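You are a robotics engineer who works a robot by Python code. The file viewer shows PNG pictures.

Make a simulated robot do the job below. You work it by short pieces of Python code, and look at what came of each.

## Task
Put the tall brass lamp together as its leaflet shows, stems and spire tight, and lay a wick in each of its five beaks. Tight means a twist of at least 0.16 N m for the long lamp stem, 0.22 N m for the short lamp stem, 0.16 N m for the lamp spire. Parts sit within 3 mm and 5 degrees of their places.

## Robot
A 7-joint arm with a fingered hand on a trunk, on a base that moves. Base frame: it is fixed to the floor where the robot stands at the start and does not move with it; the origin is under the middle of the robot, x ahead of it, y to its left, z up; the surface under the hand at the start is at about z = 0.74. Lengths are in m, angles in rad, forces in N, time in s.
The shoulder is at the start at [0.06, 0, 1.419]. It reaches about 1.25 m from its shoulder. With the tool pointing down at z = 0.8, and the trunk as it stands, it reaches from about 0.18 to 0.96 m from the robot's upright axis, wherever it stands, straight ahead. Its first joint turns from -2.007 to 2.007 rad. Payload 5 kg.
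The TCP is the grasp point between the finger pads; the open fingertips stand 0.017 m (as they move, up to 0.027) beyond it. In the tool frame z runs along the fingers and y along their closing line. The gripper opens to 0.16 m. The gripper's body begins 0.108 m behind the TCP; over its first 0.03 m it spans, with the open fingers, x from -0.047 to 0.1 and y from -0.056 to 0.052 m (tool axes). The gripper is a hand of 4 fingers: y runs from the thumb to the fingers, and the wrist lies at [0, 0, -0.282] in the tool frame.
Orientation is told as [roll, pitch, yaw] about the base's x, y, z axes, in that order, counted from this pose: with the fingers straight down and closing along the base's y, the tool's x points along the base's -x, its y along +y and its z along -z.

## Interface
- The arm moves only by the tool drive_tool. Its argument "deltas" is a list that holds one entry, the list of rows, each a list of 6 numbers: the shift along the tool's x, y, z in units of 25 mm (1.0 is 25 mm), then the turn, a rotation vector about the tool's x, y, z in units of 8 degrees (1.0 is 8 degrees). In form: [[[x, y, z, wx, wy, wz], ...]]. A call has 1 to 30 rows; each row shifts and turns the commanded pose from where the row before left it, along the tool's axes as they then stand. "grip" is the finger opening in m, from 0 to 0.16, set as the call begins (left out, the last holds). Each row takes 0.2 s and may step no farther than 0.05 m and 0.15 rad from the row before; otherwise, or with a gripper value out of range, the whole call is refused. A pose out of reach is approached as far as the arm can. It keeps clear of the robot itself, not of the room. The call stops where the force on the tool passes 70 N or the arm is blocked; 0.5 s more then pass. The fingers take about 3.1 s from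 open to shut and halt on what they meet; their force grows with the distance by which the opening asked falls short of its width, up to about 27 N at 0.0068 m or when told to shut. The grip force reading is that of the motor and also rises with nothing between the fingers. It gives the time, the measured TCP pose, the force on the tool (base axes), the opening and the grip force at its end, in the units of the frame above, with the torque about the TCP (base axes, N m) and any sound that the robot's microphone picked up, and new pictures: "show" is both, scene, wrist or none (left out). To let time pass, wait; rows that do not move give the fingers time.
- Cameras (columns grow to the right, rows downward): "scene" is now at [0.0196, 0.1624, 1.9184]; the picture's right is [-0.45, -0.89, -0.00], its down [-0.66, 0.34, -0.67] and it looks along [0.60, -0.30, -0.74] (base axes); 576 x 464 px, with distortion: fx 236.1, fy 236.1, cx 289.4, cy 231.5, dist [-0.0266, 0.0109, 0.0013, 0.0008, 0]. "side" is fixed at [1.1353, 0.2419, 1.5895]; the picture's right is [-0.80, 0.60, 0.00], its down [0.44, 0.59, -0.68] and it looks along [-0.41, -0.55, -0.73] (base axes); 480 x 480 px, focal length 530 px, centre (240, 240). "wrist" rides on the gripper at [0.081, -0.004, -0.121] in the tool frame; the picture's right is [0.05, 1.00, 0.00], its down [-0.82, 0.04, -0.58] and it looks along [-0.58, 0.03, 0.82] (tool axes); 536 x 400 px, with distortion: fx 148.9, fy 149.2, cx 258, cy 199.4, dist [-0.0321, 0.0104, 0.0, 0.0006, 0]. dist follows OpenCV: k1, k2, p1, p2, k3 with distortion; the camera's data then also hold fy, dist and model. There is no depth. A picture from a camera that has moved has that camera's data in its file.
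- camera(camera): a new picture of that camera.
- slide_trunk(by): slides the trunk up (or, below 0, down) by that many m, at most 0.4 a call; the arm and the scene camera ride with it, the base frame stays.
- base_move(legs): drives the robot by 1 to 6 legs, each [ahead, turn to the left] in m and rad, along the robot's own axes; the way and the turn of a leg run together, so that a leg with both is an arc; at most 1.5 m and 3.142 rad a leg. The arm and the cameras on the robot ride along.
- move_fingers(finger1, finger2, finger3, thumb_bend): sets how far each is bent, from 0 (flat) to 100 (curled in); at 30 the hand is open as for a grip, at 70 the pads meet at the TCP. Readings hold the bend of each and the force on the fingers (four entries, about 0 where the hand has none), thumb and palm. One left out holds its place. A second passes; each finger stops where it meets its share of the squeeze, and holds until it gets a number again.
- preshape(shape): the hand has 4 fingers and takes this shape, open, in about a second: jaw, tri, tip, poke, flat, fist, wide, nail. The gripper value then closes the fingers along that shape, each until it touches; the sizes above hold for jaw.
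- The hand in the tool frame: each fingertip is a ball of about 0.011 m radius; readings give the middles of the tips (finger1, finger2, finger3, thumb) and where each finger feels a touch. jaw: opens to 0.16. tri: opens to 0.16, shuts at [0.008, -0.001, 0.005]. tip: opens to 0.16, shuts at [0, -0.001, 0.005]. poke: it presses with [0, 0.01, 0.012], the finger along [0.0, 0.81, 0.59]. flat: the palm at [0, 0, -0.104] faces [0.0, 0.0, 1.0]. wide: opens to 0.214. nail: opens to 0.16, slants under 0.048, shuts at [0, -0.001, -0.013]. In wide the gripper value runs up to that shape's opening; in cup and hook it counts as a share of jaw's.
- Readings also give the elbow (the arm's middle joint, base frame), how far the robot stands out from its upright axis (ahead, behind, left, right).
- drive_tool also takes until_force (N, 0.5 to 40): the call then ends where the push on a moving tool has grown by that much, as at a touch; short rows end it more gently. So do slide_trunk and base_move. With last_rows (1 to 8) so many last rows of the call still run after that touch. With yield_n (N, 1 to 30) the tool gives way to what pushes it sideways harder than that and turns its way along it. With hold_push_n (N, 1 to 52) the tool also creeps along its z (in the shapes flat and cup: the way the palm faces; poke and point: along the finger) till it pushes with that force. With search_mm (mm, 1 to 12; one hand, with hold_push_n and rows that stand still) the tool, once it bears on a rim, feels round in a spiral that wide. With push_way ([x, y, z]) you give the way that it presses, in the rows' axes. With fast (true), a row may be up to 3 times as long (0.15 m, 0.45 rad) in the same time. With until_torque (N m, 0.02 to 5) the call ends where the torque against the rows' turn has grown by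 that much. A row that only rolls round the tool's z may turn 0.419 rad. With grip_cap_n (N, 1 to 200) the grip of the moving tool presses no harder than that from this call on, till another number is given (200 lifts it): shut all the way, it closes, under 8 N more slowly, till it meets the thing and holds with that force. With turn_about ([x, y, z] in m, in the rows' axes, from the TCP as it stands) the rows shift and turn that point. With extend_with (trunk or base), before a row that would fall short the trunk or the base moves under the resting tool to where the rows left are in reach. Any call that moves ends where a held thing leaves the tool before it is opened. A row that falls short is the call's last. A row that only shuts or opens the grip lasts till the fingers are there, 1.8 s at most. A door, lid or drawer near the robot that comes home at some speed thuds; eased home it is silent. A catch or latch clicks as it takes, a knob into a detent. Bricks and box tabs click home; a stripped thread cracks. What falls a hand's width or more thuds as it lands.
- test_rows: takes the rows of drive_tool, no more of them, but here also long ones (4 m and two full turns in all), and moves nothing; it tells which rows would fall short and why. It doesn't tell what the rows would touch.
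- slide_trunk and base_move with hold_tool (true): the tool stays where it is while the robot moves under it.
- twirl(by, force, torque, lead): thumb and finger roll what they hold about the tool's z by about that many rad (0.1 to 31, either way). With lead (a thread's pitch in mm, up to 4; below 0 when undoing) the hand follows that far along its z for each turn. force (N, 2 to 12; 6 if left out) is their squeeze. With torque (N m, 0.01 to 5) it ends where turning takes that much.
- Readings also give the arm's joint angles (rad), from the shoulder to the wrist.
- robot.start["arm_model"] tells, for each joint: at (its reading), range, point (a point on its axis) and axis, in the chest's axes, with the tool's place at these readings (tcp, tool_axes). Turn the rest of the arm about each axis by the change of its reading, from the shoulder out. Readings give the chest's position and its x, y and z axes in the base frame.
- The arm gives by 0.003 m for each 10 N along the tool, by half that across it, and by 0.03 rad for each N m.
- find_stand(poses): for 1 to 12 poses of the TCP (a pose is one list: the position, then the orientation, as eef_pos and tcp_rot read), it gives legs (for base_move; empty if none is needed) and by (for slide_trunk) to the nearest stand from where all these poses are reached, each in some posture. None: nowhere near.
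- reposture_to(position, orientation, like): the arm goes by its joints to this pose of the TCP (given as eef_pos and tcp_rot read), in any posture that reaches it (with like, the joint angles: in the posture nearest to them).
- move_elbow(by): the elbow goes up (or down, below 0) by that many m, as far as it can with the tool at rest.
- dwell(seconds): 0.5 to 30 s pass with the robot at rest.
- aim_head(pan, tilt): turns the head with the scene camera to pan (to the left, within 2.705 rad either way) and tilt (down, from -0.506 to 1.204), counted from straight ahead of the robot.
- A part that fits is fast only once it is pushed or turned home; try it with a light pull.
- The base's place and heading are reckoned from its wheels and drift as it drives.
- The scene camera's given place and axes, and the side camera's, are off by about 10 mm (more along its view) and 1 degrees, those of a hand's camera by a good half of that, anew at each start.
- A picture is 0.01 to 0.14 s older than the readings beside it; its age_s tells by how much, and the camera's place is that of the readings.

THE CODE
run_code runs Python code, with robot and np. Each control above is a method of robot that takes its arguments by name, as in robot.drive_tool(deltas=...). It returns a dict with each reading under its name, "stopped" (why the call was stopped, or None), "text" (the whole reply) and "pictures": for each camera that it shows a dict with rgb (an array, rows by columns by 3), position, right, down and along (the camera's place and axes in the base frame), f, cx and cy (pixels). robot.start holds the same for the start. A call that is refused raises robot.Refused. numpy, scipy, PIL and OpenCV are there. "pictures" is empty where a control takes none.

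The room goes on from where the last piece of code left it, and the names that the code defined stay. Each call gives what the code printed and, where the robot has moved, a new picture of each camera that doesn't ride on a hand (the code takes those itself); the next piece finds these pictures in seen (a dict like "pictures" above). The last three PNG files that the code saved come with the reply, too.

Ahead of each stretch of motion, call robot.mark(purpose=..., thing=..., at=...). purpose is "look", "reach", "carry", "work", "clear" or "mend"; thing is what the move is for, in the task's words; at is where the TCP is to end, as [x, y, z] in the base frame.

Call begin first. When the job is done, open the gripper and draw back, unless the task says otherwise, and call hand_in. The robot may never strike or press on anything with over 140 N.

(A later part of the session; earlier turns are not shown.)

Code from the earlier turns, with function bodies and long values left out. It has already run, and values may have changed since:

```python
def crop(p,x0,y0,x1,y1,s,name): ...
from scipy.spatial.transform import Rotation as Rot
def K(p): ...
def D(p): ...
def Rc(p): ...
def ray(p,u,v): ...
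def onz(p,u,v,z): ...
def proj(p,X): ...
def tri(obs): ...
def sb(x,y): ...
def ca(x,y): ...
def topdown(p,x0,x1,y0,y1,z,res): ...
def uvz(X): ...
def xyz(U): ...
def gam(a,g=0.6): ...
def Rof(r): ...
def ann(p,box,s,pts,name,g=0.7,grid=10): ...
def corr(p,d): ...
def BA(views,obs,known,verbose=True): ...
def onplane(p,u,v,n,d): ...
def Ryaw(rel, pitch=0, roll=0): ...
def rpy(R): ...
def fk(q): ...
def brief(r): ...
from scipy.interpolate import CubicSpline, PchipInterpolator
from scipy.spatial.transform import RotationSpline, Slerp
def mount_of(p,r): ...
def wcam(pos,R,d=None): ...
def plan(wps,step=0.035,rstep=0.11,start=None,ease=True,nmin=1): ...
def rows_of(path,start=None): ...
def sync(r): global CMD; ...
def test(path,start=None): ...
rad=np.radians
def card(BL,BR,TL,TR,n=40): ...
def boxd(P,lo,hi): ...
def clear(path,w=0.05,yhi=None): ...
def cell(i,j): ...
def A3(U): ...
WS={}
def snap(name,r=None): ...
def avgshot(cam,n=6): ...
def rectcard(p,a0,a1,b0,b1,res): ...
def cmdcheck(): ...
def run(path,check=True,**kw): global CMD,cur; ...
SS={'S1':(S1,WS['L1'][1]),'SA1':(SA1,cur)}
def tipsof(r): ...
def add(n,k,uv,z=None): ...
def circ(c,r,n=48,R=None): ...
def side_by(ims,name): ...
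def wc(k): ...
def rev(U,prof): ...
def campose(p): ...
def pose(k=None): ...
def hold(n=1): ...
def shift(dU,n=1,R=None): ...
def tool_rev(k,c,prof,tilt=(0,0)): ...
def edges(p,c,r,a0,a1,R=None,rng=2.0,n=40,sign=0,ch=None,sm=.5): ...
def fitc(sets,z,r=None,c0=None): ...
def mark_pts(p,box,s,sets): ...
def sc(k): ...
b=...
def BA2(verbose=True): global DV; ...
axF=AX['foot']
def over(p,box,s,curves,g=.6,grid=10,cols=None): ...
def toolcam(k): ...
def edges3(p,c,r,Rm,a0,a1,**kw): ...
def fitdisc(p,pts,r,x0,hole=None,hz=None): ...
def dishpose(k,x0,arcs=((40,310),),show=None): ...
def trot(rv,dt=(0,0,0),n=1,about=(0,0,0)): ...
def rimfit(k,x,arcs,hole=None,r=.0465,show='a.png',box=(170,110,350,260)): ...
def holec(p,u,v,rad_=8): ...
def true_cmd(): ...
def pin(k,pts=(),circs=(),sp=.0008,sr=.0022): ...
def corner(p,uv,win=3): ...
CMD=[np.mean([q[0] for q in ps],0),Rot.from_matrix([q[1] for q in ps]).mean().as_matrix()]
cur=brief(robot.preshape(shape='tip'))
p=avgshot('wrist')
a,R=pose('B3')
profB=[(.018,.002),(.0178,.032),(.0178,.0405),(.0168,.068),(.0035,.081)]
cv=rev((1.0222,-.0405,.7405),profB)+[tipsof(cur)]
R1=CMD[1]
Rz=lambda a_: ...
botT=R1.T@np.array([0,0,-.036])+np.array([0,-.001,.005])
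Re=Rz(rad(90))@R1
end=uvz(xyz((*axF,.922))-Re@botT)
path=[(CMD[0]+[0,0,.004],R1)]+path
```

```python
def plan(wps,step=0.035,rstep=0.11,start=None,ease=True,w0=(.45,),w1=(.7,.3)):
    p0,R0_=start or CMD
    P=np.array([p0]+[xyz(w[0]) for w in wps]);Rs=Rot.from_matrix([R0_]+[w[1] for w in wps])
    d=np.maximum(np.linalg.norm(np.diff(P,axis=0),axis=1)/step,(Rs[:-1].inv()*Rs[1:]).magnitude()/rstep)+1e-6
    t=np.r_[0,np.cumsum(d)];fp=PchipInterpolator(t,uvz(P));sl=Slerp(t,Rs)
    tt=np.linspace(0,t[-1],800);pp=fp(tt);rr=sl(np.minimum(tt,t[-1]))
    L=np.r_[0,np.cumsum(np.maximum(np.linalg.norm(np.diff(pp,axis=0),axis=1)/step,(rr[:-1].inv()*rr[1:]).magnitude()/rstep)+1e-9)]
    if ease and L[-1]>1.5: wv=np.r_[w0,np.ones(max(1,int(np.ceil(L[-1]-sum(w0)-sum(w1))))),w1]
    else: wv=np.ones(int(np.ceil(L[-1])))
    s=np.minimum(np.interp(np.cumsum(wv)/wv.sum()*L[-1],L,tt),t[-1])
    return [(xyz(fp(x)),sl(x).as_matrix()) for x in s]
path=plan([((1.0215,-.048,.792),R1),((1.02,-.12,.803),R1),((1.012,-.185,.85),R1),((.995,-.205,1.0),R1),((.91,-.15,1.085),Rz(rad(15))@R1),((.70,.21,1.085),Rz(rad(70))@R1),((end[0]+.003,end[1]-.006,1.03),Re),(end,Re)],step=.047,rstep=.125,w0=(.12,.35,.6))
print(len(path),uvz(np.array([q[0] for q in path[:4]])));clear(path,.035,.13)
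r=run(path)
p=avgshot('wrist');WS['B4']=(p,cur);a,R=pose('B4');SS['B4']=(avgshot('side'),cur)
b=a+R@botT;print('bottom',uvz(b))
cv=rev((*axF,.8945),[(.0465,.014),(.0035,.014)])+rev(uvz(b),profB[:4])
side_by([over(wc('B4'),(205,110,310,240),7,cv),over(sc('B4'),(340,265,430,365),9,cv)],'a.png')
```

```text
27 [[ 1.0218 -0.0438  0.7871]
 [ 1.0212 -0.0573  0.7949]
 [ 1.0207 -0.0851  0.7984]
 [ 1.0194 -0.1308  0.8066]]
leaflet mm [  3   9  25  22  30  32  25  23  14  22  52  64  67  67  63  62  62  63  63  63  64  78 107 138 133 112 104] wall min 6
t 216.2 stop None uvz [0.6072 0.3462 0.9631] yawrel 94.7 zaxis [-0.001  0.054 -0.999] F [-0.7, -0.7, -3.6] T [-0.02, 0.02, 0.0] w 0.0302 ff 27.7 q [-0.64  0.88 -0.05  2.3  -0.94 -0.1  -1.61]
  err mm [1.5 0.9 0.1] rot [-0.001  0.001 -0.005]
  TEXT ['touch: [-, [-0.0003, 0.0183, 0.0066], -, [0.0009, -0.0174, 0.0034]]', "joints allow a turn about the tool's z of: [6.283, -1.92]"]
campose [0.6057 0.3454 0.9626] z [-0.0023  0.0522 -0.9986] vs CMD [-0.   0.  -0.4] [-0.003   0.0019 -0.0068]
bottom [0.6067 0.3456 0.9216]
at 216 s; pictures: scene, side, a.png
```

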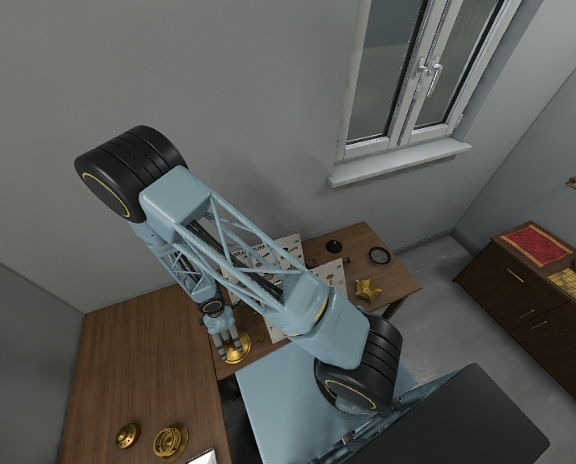

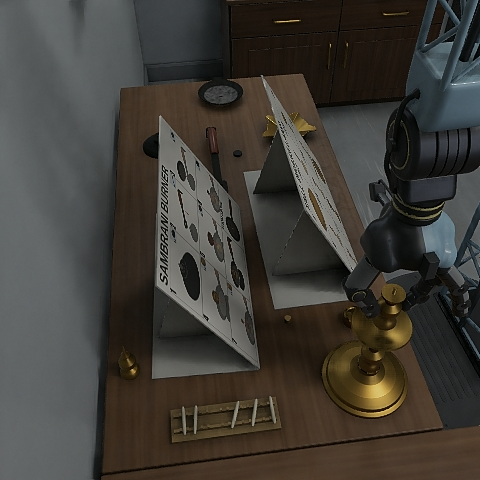

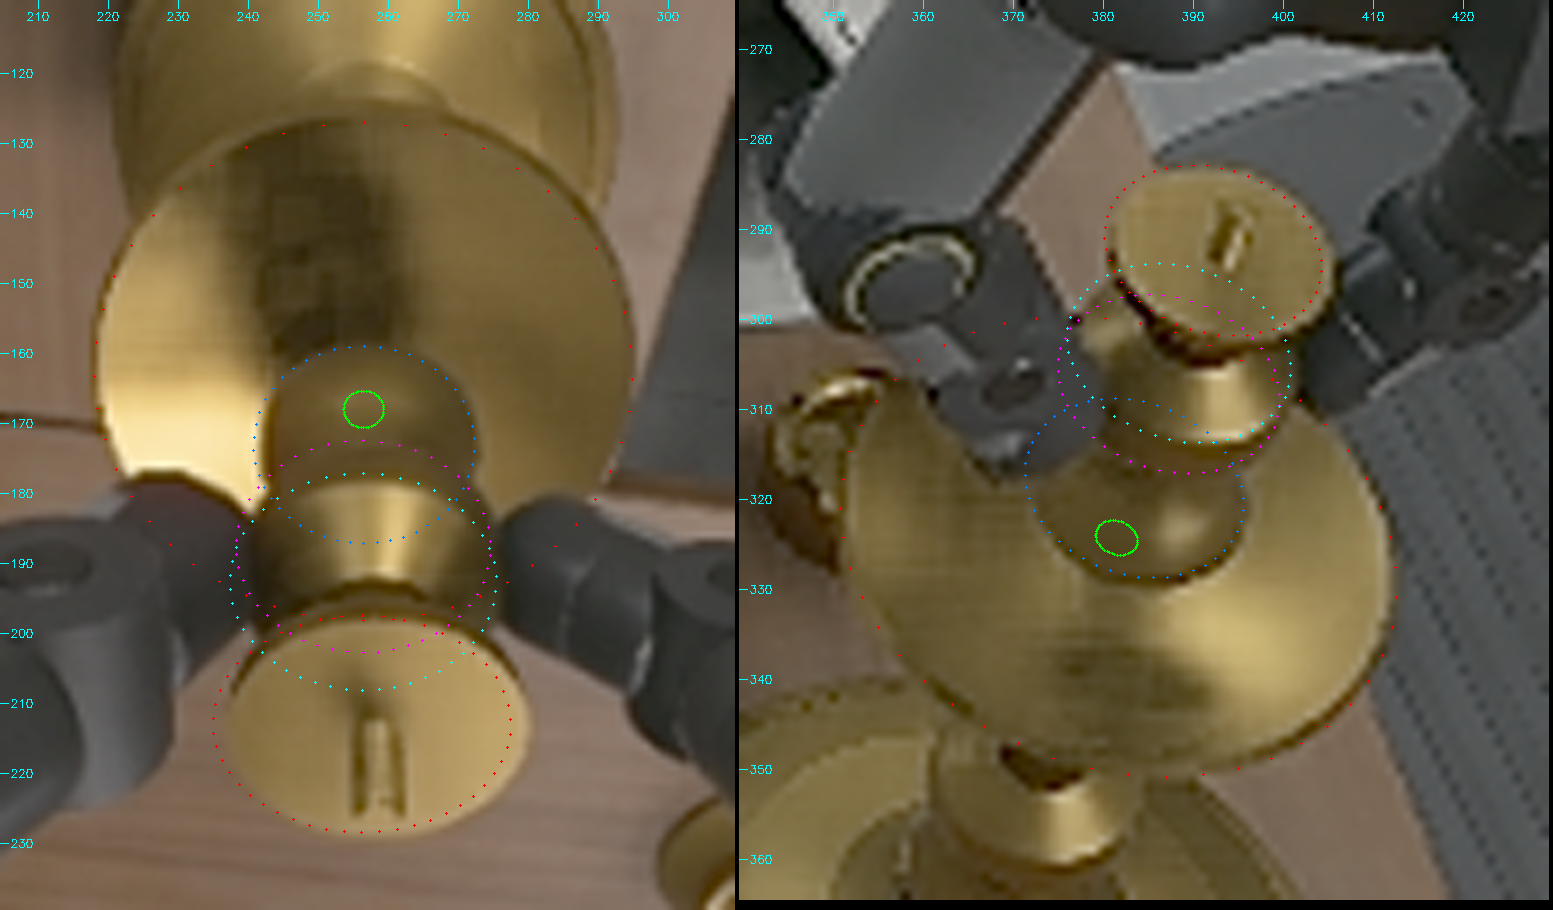

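```python
p0=CMD[0].copy();R_=CMD[1]
path=[(p0+xyz((.0006,0,-z)),R_) for z in [.004,.008]+list(np.arange(.010,.0261,.002))]
r=run(path,until_force=4)
p=avgshot('wrist');WS['B5']=(p,cur);a,R=pose('B5');SS['B5']=(avgshot('side'),cur)
b=a+R@botT;print('bottom',uvz(b),uvz(np.array(cur['eef_pos'])+Rof(cur)@botT))
cv=rev((*axF,.8945),[(.0465,.014)])+rev((*axF,b[2]),profB[:4])
side_by([over(wc('B5'),(205,110,310,240),7,cv),over(sc('B5'),(340,265,430,365),9,cv)],'a.png')
```

```text
t 218.2 stop stopped in row 8: the force on the tool changed by as much as was asked; the commanded pose now lies on the row's line, as far along as the tool got uvz [0.6065 0.3449 0.949 ] yawrel 94.6 zaxis [-0.001  0.05  -0.999] F [2.0, -1.7, -3.7] T [0.03, 0.04, 0.01] w 0.0298 ff 27.2 q [-0.67  0.91 -0.09  2.28 -0.93 -0.14 -1.62]
  err mm [ 0.1 -0.4 12. ] rot [-0.005  0.001 -0.007]
  TEXT ['touch: [-, [-0.0001, 0.0187, 0.006], -, [0.0013, -0.0175, 0.0038]]', "joints allow a turn about the tool's z of: [6.283, -1.92]", "stopped in row 8: the force on the tool changed by as much as was asked; the commanded pose now lies on the row's line, as far along as the tool got"]
campose [0.6063 0.3456 0.9482] z [-0.0034  0.0508 -0.9987] vs CMD [-0.1  0.7 -0.8] [ 0.0007  0.0025 -0.0005]
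bottom [0.6072 0.3458 0.9072] [0.6074 0.3451 0.908 ]
at 218 s; pictures: scene, side, a.png
```

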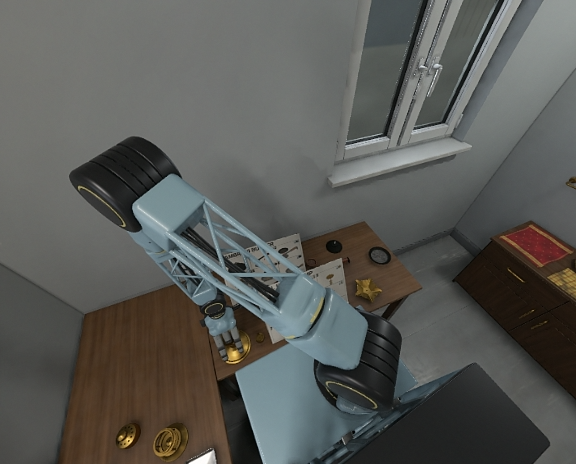

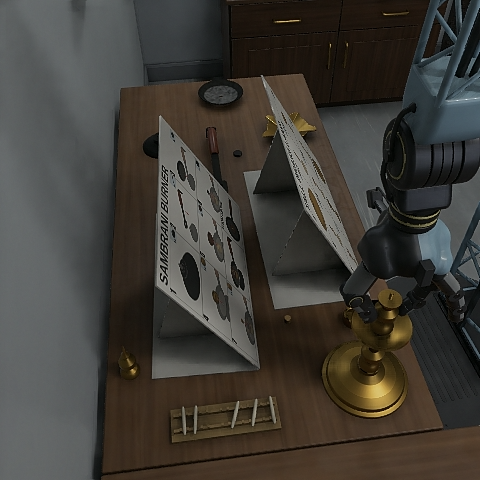

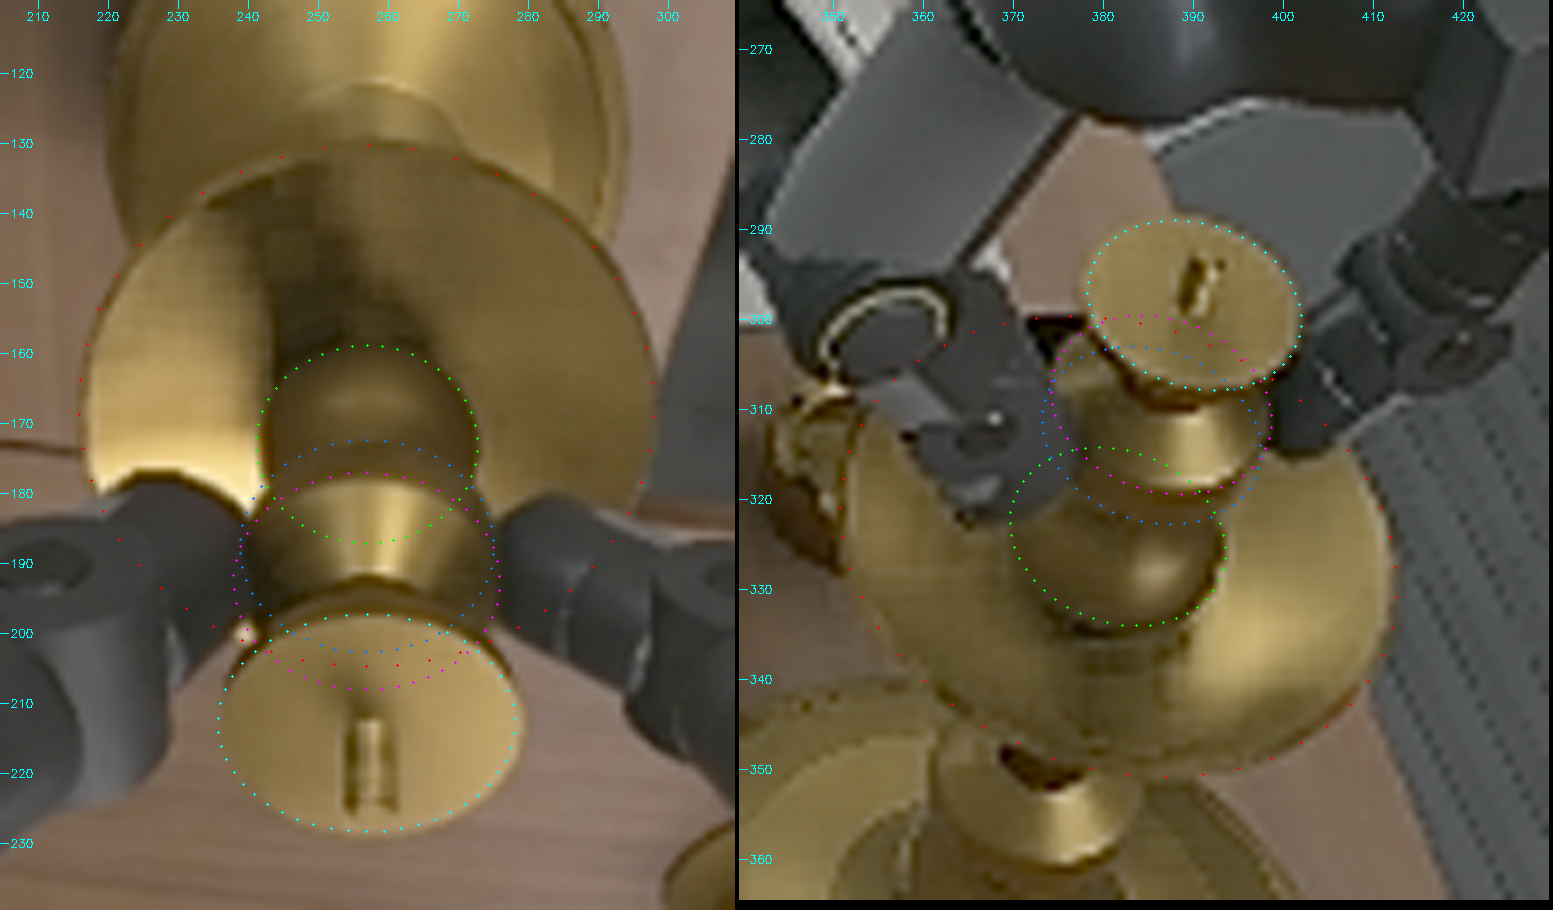

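```python
robot.mark(purpose='work',thing='short lamp stem',at=A3((*axF,.941)))
CMD=[(a+cur['eef_pos'])/2,Rot.from_matrix([R,Rof(cur)]).mean().as_matrix()]
pinT=np.array([0,-.0005,.005])
def spin(ang,n,dz=0,axis_pt=None):
    c=CMD[0]+CMD[1]@pinT if axis_pt is None else axis_pt
    return [(c+Rz(-ang*f)@(CMD[0]-c)+[0,0,dz*f],Rz(-ang*f)@CMD[1]) for f in np.arange(1,n+1)/n]
path=spin(4.35,30)
r=run(path,hold_push_n=3,until_torque=0.2);print(cur['finger forces'])
p=avgshot('wrist');WS['B6']=(p,cur);a,R=pose('B6');SS['B6']=(avgshot('side'),cur)
b=a+R@botT;print('bottom',uvz(b),uvz(np.array(cur['eef_pos'])+Rof(cur)@botT))
cv=rev((*axF,.8945),[(.0465,.014)])+rev((*axF,b[2]),profB[:4])
side_by([over(wc('B6'),(205,110,310,240),7,cv),over(sc('B6'),(340,265,430,365),9,cv)],'a.png')
```

```text
t 224.6 stop None uvz [0.6075 0.3452 0.948 ] yawrel -154.4 zaxis [-0.044 -0.02  -0.999] F [1.1, -1.3, 1.0] T [-0.07, 0.0, 0.04] w 0.0299 ff 27.8 q [-0.7   0.92 -0.11  2.23  1.21  0.1   0.62]
  err mm [ 0.1 -0.  -0.6] rot [ 0.    -0.003  0.004]
  TEXT ['touch: [-, [0.0005, 0.019, 0.0062], -, [0.0006, -0.0166, 0.0036]]', "joints allow a turn about the tool's z of: [2.618, -6.109]"]
[0.1, 26.2, 0.1, 0.1, 25.0, 0.0]
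campose [0.6063 0.347  0.9465] z [-0.0439 -0.0224 -0.9988] vs CMD [-1.2  1.8 -1.5] [-0.0026  0.0001  0.0002]
bottom [0.6059 0.3477 0.9055] [0.6071 0.346  0.907 ]
at 225 s; pictures: scene, side, a.png
```

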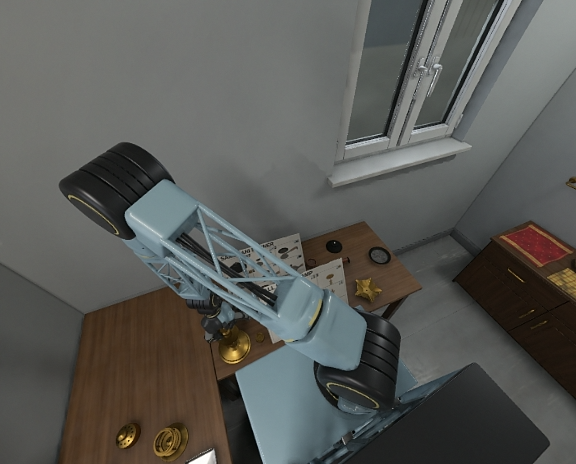

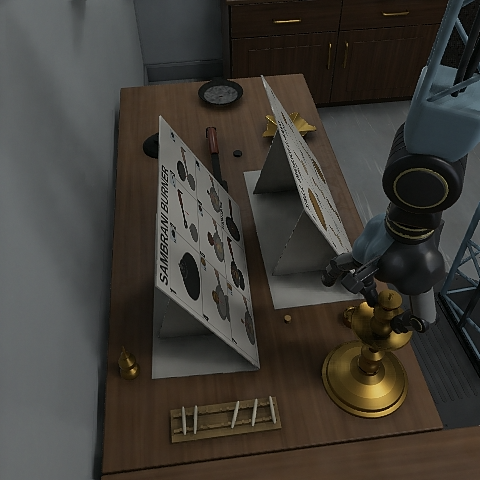

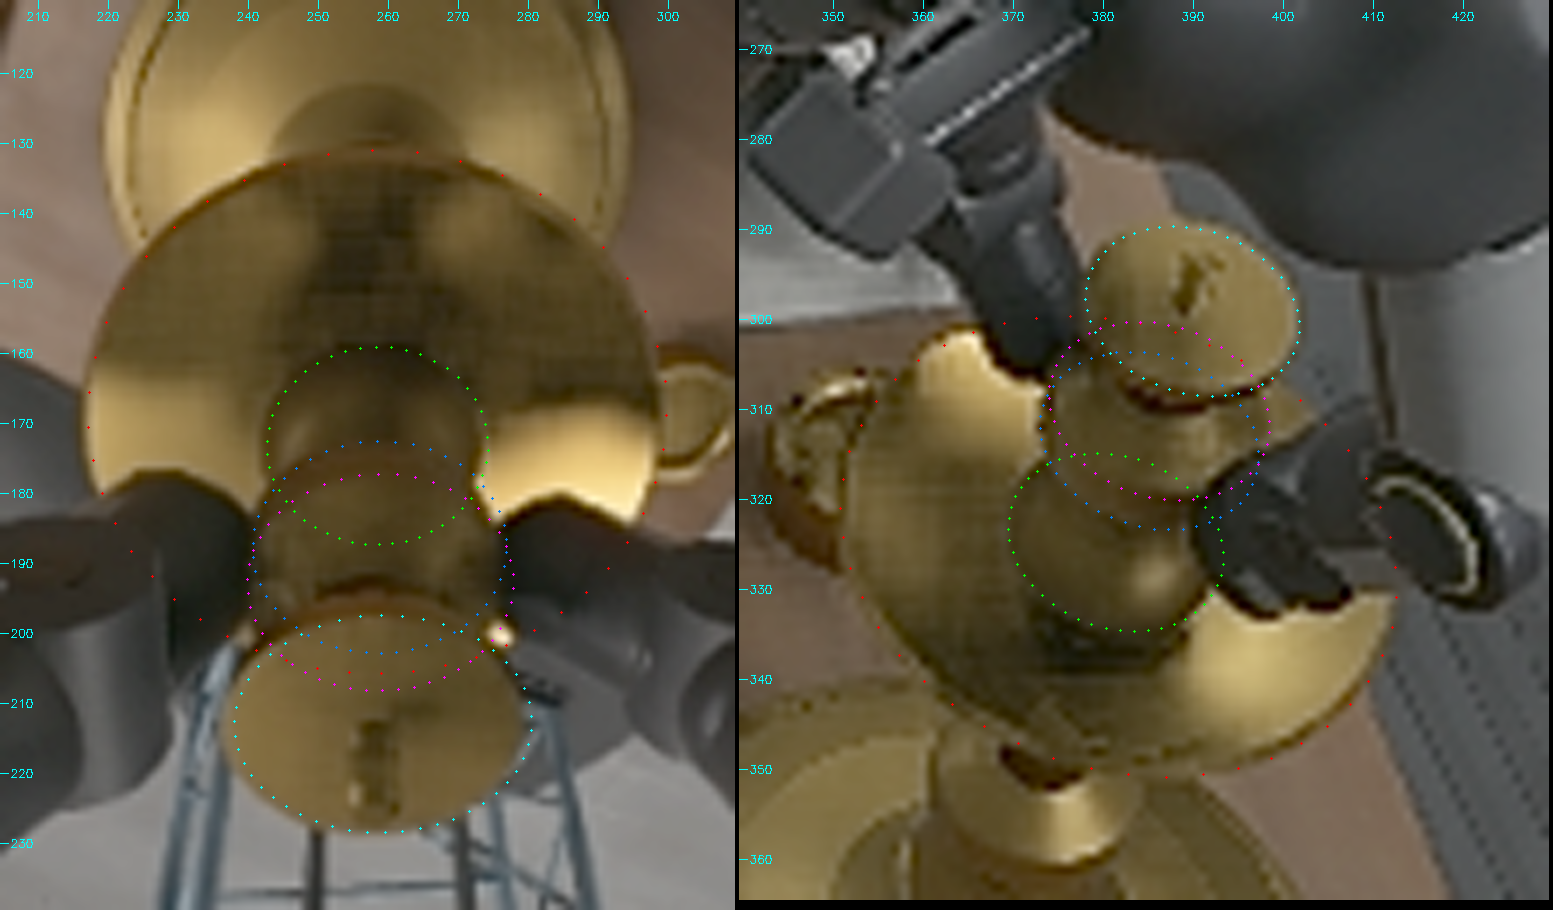

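```python
def upright(R):
    ax_=np.cross(R[:,2],[0,0,-1]);return Rot.from_rotvec(ax_).as_matrix()@R
def rollrows(ang,dz=0,smax=.40,ease=(.4,.75)):
    n=max(1,int(np.ceil(abs(ang)/smax-2*sum(ease))));wv=np.r_[ease,np.ones(n),ease[::-1]];wv/=wv.sum()
    return [[0,0,float(dz*w_/.025),0,0,float(ang*w_/rad(8))] for w_ in wv]
def runrows(rows,**kw):
    p,R=CMD;path=[]
    for w_ in rows:
        p=p+R@np.array(w_[:3])*.025;R=R@Rot.from_rotvec(np.array(w_[3:])*rad(8)).as_matrix();path.append((p,R))
    global cur
    t=robot.test_rows(deltas=[rows])['text']
    if not t.startswith('every row is in reach'): print('NOT RUN',t);raise RuntimeError
    r=robot.drive_tool(deltas=[rows],**kw);cur=r;brief(r);print('   ',r.get("joints allow a turn about the tool's z of"),r['finger forces'],r.get('mean force'),[l for l in r['text'].split('\n') if 'sound' in l or 'heard' in l])
    if r['stopped'] or 'hold_push_n' in kw: sync(r)
    else: CMD[0],CMD[1]=path[-1]
    return r
CMD=[(a+cur['eef_pos'])/2,Rot.from_matrix([R,Rof(cur)]).mean().as_matrix()]
c=CMD[0]+CMD[1]@np.array([0,0,.005]);Ru=upright(CMD[1]);print(uvz(c))
pre=[(CMD[0],CMD[1])]+[(c-Q@np.array([0,0,.005]),Q) for Q in Slerp([0,1],Rot.from_matrix([CMD[1],Ru]))([.5,1]).as_matrix()]
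rows=rows_of(pre)+rollrows(-5.2)
r=runrows(rows,grip=0.043)
p=avgshot('wrist');WS['B7']=(p,cur);a,R=pose('B7');SS['B7']=(avgshot('side'),cur)
cv=rev((*axF,.8945),[(.0465,.014)])+rev((*axF,.9063),profB[:4])
side_by([over(wc('B7'),(205,110,310,240),7,cv),over(sc('B7'),(340,265,430,365),9,cv)],'a.png')
```

```text
[0.6067 0.346  0.9423]
t 230.0 stop None uvz [0.6072 0.3449 0.9454] yawrel 143.9 zaxis [-0.007  0.004 -1.   ] F [0.4, -0.1, -0.6] T [0.06, 0.03, -0.03] w 0.0429 ff 0.0 q [-0.76  0.92 -0.16  2.26 -1.32 -0.14 -2.03]
    [6.283, -1.222] [0.1, 0.0, 0.0, 0.0, 0.1, 0.0] None []
campose [0.6079 0.3448 0.9466] z [-0.0081  0.0039 -1.    ] vs CMD [ 1.2 -1.2 -0.7] [0.0039 0.008  0.0065]
at 230 s; pictures: scene, side, a.png
```

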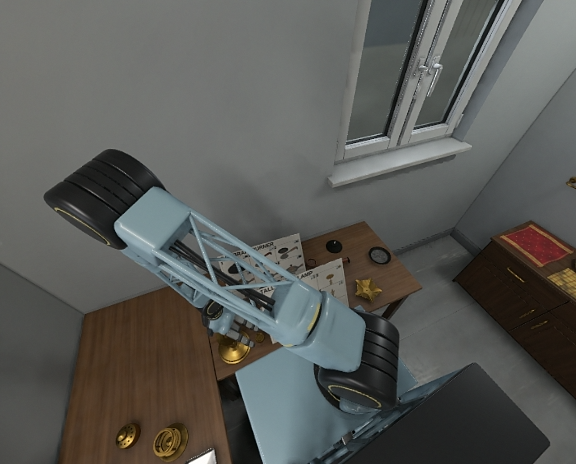

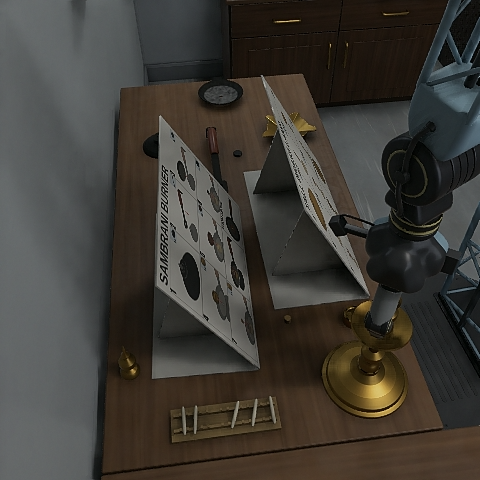

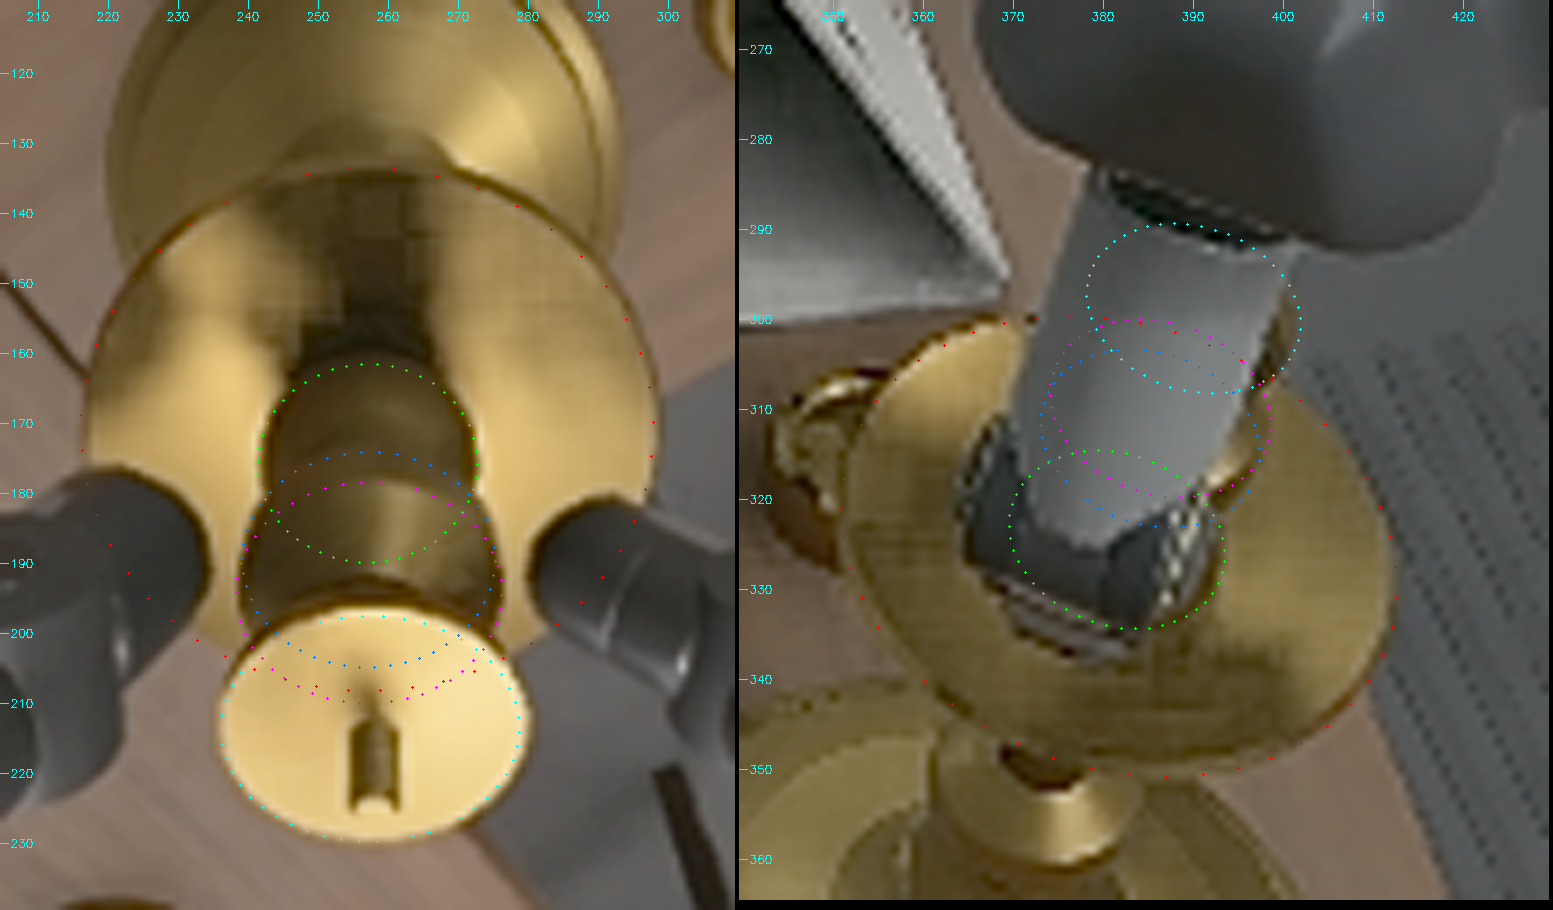

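```python
PITCH=.00125
def stroke(ang,cap=10,tq=0.12,smax=.36):
    rows=[[0,0,0,0,0,0]]*3+rollrows(ang,PITCH*ang/2/np.pi,smax)
    return runrows(rows,grip=0.0,grip_cap_n=cap,until_torque=tq)
def back(ang,g=.043):
    return runrows([[0,0,0,0,0,0]]*2+rollrows(-ang),grip=g)
def stemz(k,z0,r0=.0168):
    W=wc(k);a,R=campose(WS[k][0]);x=uvz(R[:,0]);ca_=np.degrees(np.arctan2(x[1],x[0]))
    e=np.r_[edges(W,xyz((*axF,z0)),r0,ca_+70,ca_+290,rng=2.5)]
    return fitc([(W,e)],None,r0,(*axF,z0,r0))
CMD=[np.mean([a,cur['eef_pos']],0),Rot.from_matrix([R,Rof(cur)]).mean().as_matrix()]
r=stroke(7.0);turned=4.35+7.0
p=avgshot('wrist');WS['B8']=(p,cur);a,R=pose('B8');SS['B8']=(avgshot('side'),cur)
print(stemz('B7',.9743),stemz('B8',.973))
cv=rev((*axF,.8945),[(.0465,.014)])+rev((*axF,.9049),profB[:4])
side_by([over(wc('B8'),(205,110,310,240),7,cv),over(sc('B8'),(340,265,430,365),9,cv)],'a.png')
```

```text
t 236.0 stop None uvz [0.6085 0.3458 0.9442] yawrel 102.3 zaxis [-0.001 -0.002 -1.   ] F [1.7, 1.8, 0.8] T [0.03, 0.04, 0.03] w 0.0319 ff 10.6 q [-0.15  1.01  0.49  2.26  1.41 -0.42  2.03]
    [1.047, -6.283] [0.0, 8.5, 0.0, 0.0, 9.0, 0.0] None []
campose [0.6068 0.3455 0.9443] z [-0.0027 -0.0003 -1.    ] vs CMD [-0.7  0.6 -0.3] [-0.0042 -0.0048 -0.0116]
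(array([0.6085, 0.3441, 0.9763, 0.0168]), 0.09, 40) (array([0.607 , 0.3441, 0.9739, 0.0168]), 0.12, 40)
at 236 s; pictures: scene, side, a.png
```

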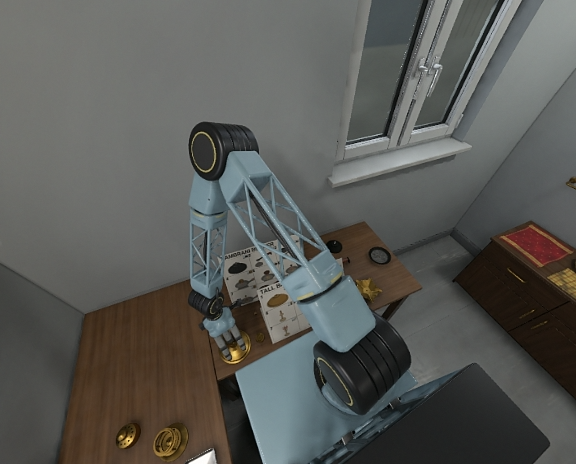

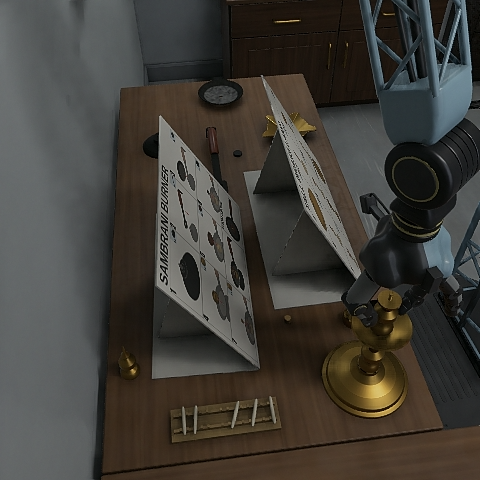

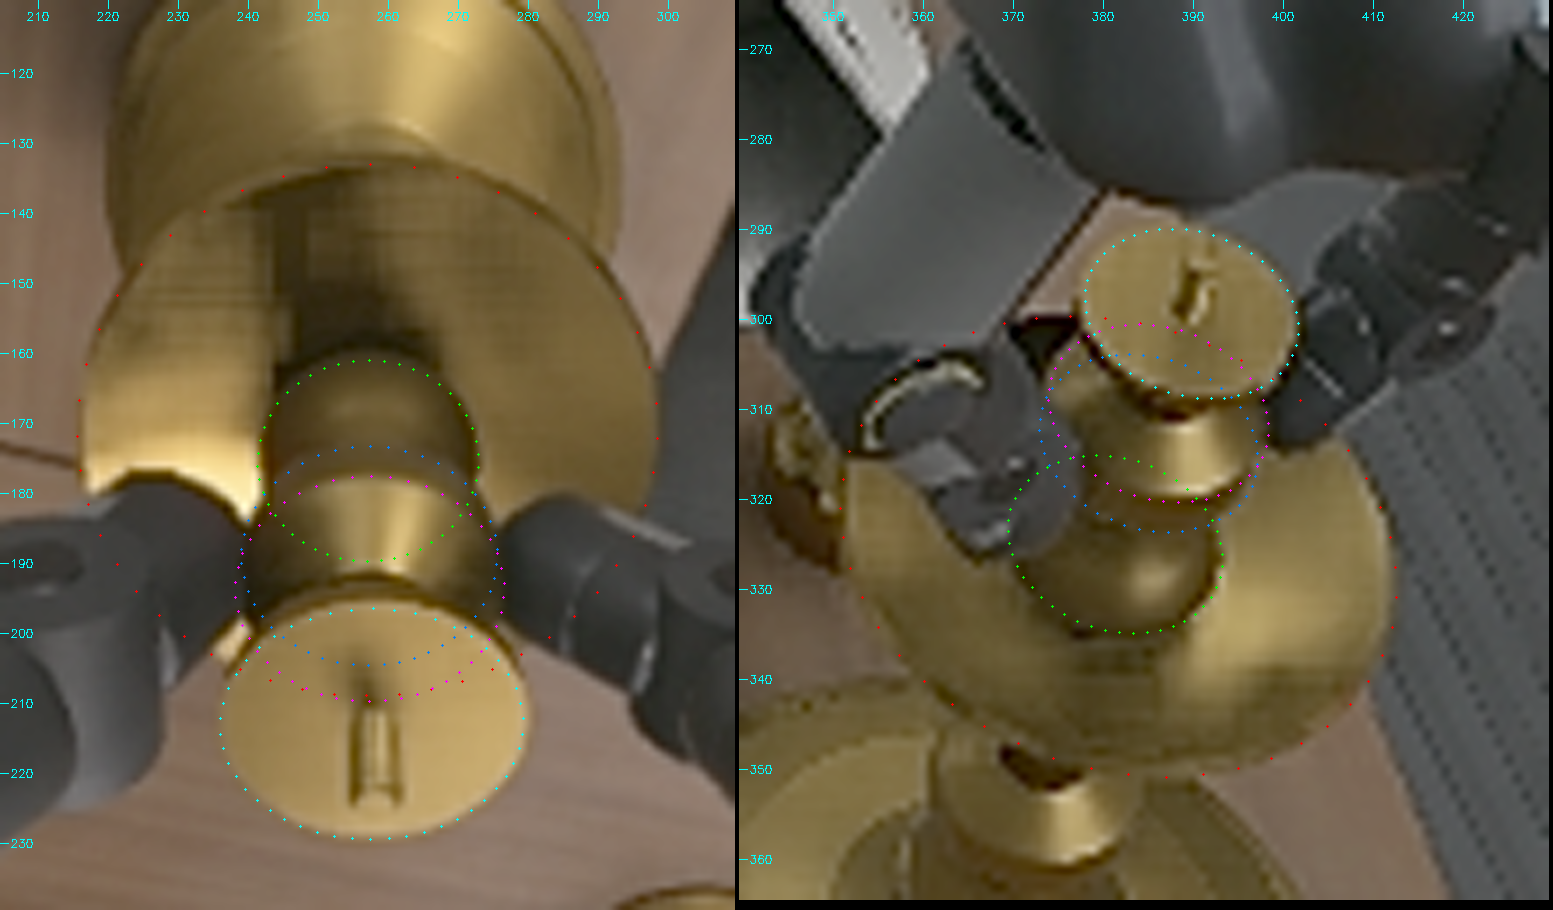

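```python
def lim(): return cur["joints allow a turn about the tool's z of"]
for i in range(2):
    back(6.5)
    r=stroke(6.5)
    if r['stopped']: break
    turned+=6.5
p=avgshot('wrist');WS['B9']=(p,cur);a,R=pose('B9');SS['B9']=(avgshot('side'),cur)
print(turned,stemz('B9',.971))
cv=rev((*axF,.8945),[(.0465,.014)])+rev((*axF,a[2]-.0395),profB[:4])
side_by([over(wc('B9'),(205,110,310,240),7,cv),over(sc('B9'),(340,265,430,365),9,cv)],'a.png')
```

```text
t 241.4 stop None uvz [0.6088 0.3456 0.9442] yawrel 115.0 zaxis [-0.005  0.004 -1.   ] F [0.4, -0.3, 0.0] T [0.0, -0.02, 0.0] w 0.0422 ff 0.1 q [-0.68  0.92 -0.08  2.26 -1.1  -0.08 -1.78]
    [6.283, -1.745] [0.0, 0.0, 0.0, 0.0, 0.0, 0.0] None []
t 247.0 stop None uvz [0.6066 0.3448 0.9427] yawrel 102.5 zaxis [-0.    -0.003 -1.   ] F [1.0, 1.3, 0.8] T [0.02, 0.01, 0.03] w 0.033 ff 9.8 q [-0.13  1.03  0.51  2.26  1.4  -0.44  2.02]
    [1.047, -6.283] [0.0, 8.4, 0.0, 0.0, 9.7, 0.0] None []
t 252.4 stop None uvz [0.6076 0.3455 0.9411] yawrel 115.0 zaxis [-0.004  0.    -1.   ] F [0.3, -0.3, 0.1] T [-0.02, -0.01, -0.01] w 0.0426 ff 0.0 q [-0.69  0.93 -0.08  2.26 -1.07 -0.08 -1.81]
    [6.283, -1.745] [0.1, 0.1, 0.1, 0.1, 0.0, 0.0] None []
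t 258.4 stop None uvz [0.6074 0.3455 0.9392] yawrel 102.4 zaxis [-0.004  0.001 -1.   ] F [-0.9, -0.5, 0.5] T [0.04, 0.01, 0.04] w 0.0331 ff 10.0 q [-0.12  1.03  0.52  2.26  1.39 -0.44  2.02]
    [1.047, -6.283] [0.0, 9.1, 0.1, 0.1, 8.7, 0.0] None []
campose [0.6063 0.345  0.9413] z [-0.0049  0.0006 -1.    ] vs CMD [-1.2  0.1 -0.8] [-0.0033 -0.0027 -0.0074]
24.35 (array([0.6065, 0.344 , 0.9722, 0.0168]), 0.1, 40)
at 258 s; pictures: scene, side, a.png
```

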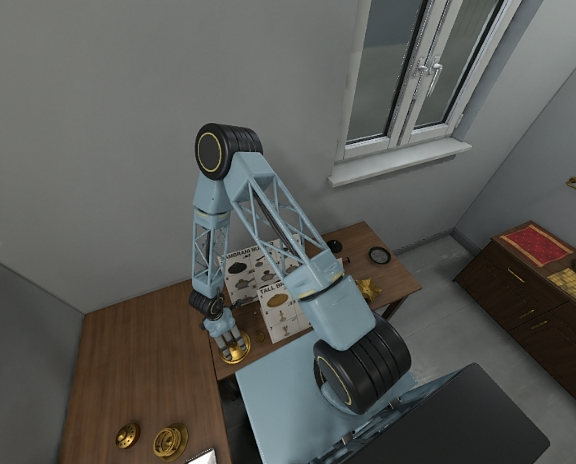

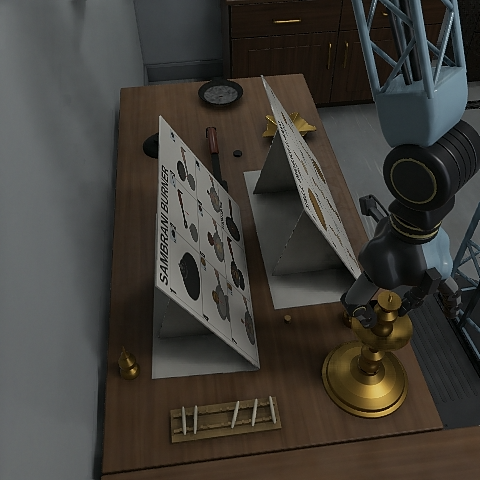

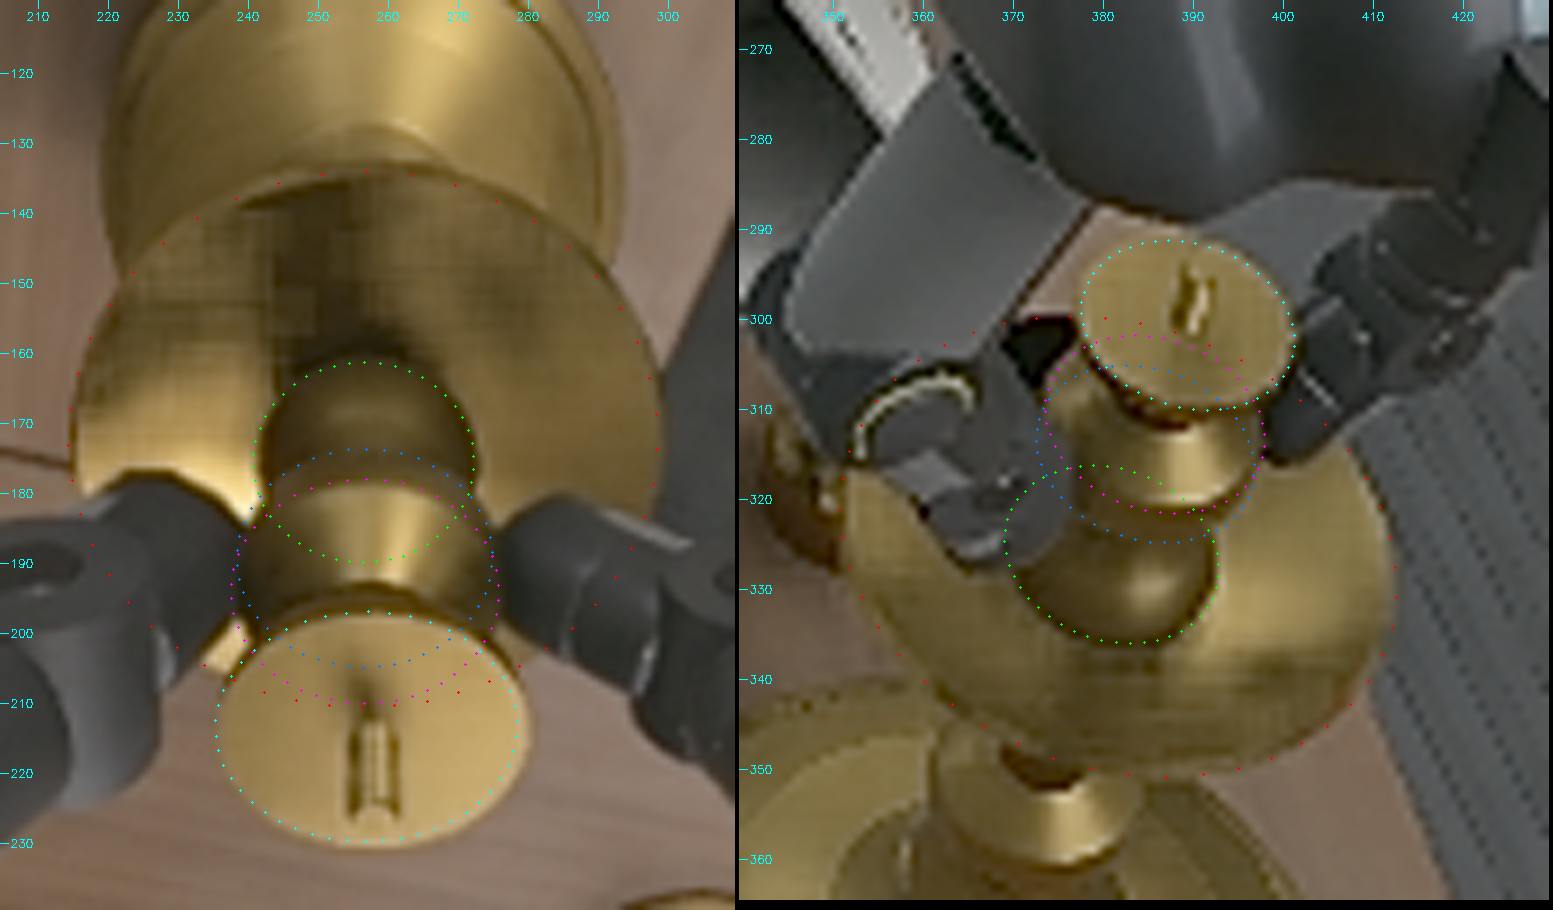

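```python
for i in range(2):
    back(6.3)
    r=stroke(6.3,cap=12,smax=.27)
    if r['stopped']: break
    turned+=6.3
p=avgshot('wrist');WS['B10']=(p,cur);a,R=pose('B10');SS['B10']=(avgshot('side'),cur)
print(turned,stemz('B10',.970),cur['text'][-400:])
cv=rev((*axF,.8945),[(.0465,.014)])+rev((*axF,a[2]-.0395),profB[:4])
side_by([over(wc('B10'),(205,110,310,240),7,cv),over(sc('B10'),(340,265,430,365),9,cv)],'a.png')
```

```text
t 263.8 stop None uvz [0.6075 0.3458 0.9393] yawrel 103.8 zaxis [-0.007  0.    -1.   ] F [-0.7, -0.5, 0.2] T [-0.02, -0.02, -0.01] w 0.0437 ff 0.2 q [-0.66  0.93 -0.06  2.25 -0.94 -0.06 -1.75]
    [6.283, -1.92] [0.1, 0.0, 0.0, 0.1, 0.0, 0.1] None []
t 271.3 stop stopped in row 29: the torque grew by the amount asked; the commanded pose is now the measured one uvz [0.6095 0.3433 0.9354] yawrel 102.9 zaxis [-0.001 -0.003 -1.   ] F [0.0, -0.8, 0.4] T [-0.01, -0.08, 0.05] w 0.0289 ff 11.9 q [-0.09  1.06  0.55  2.25  1.37 -0.48  2.01]
    [1.047, -6.283] [0.1, 9.7, 0.0, 0.0, 8.9, 0.0] None []
campose [0.6072 0.3434 0.9341] z [-0.0005 -0.0025 -1.    ] vs CMD [-2.2  0.1 -1.3] [ 0.0008 -0.0008  0.0006]
24.35 (array([0.6064, 0.3445, 0.9696, 0.0168]), 0.1, 40) , -6.283]
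trunk travel left (down, up): [-0.775, 0.215]
robot x, y, heading: [0.2005, -0.0469, -0.451]
stands out: [0.596, 0.31, 0.35, 0.35]
chest position: [0.202, -0.0459, 1.4187]
chest axes: [[0.9004, -0.4351, -0.0003], [0.4351, 0.9004, -0.0001], [0.0003, 0.0, 1.0]]
head pan, tilt: [-0.469, 0.833]
stopped in row 29: the torque grew by the amount asked; the commanded pose is now the measured one
at 271 s; pictures: scene, side, a.png
```

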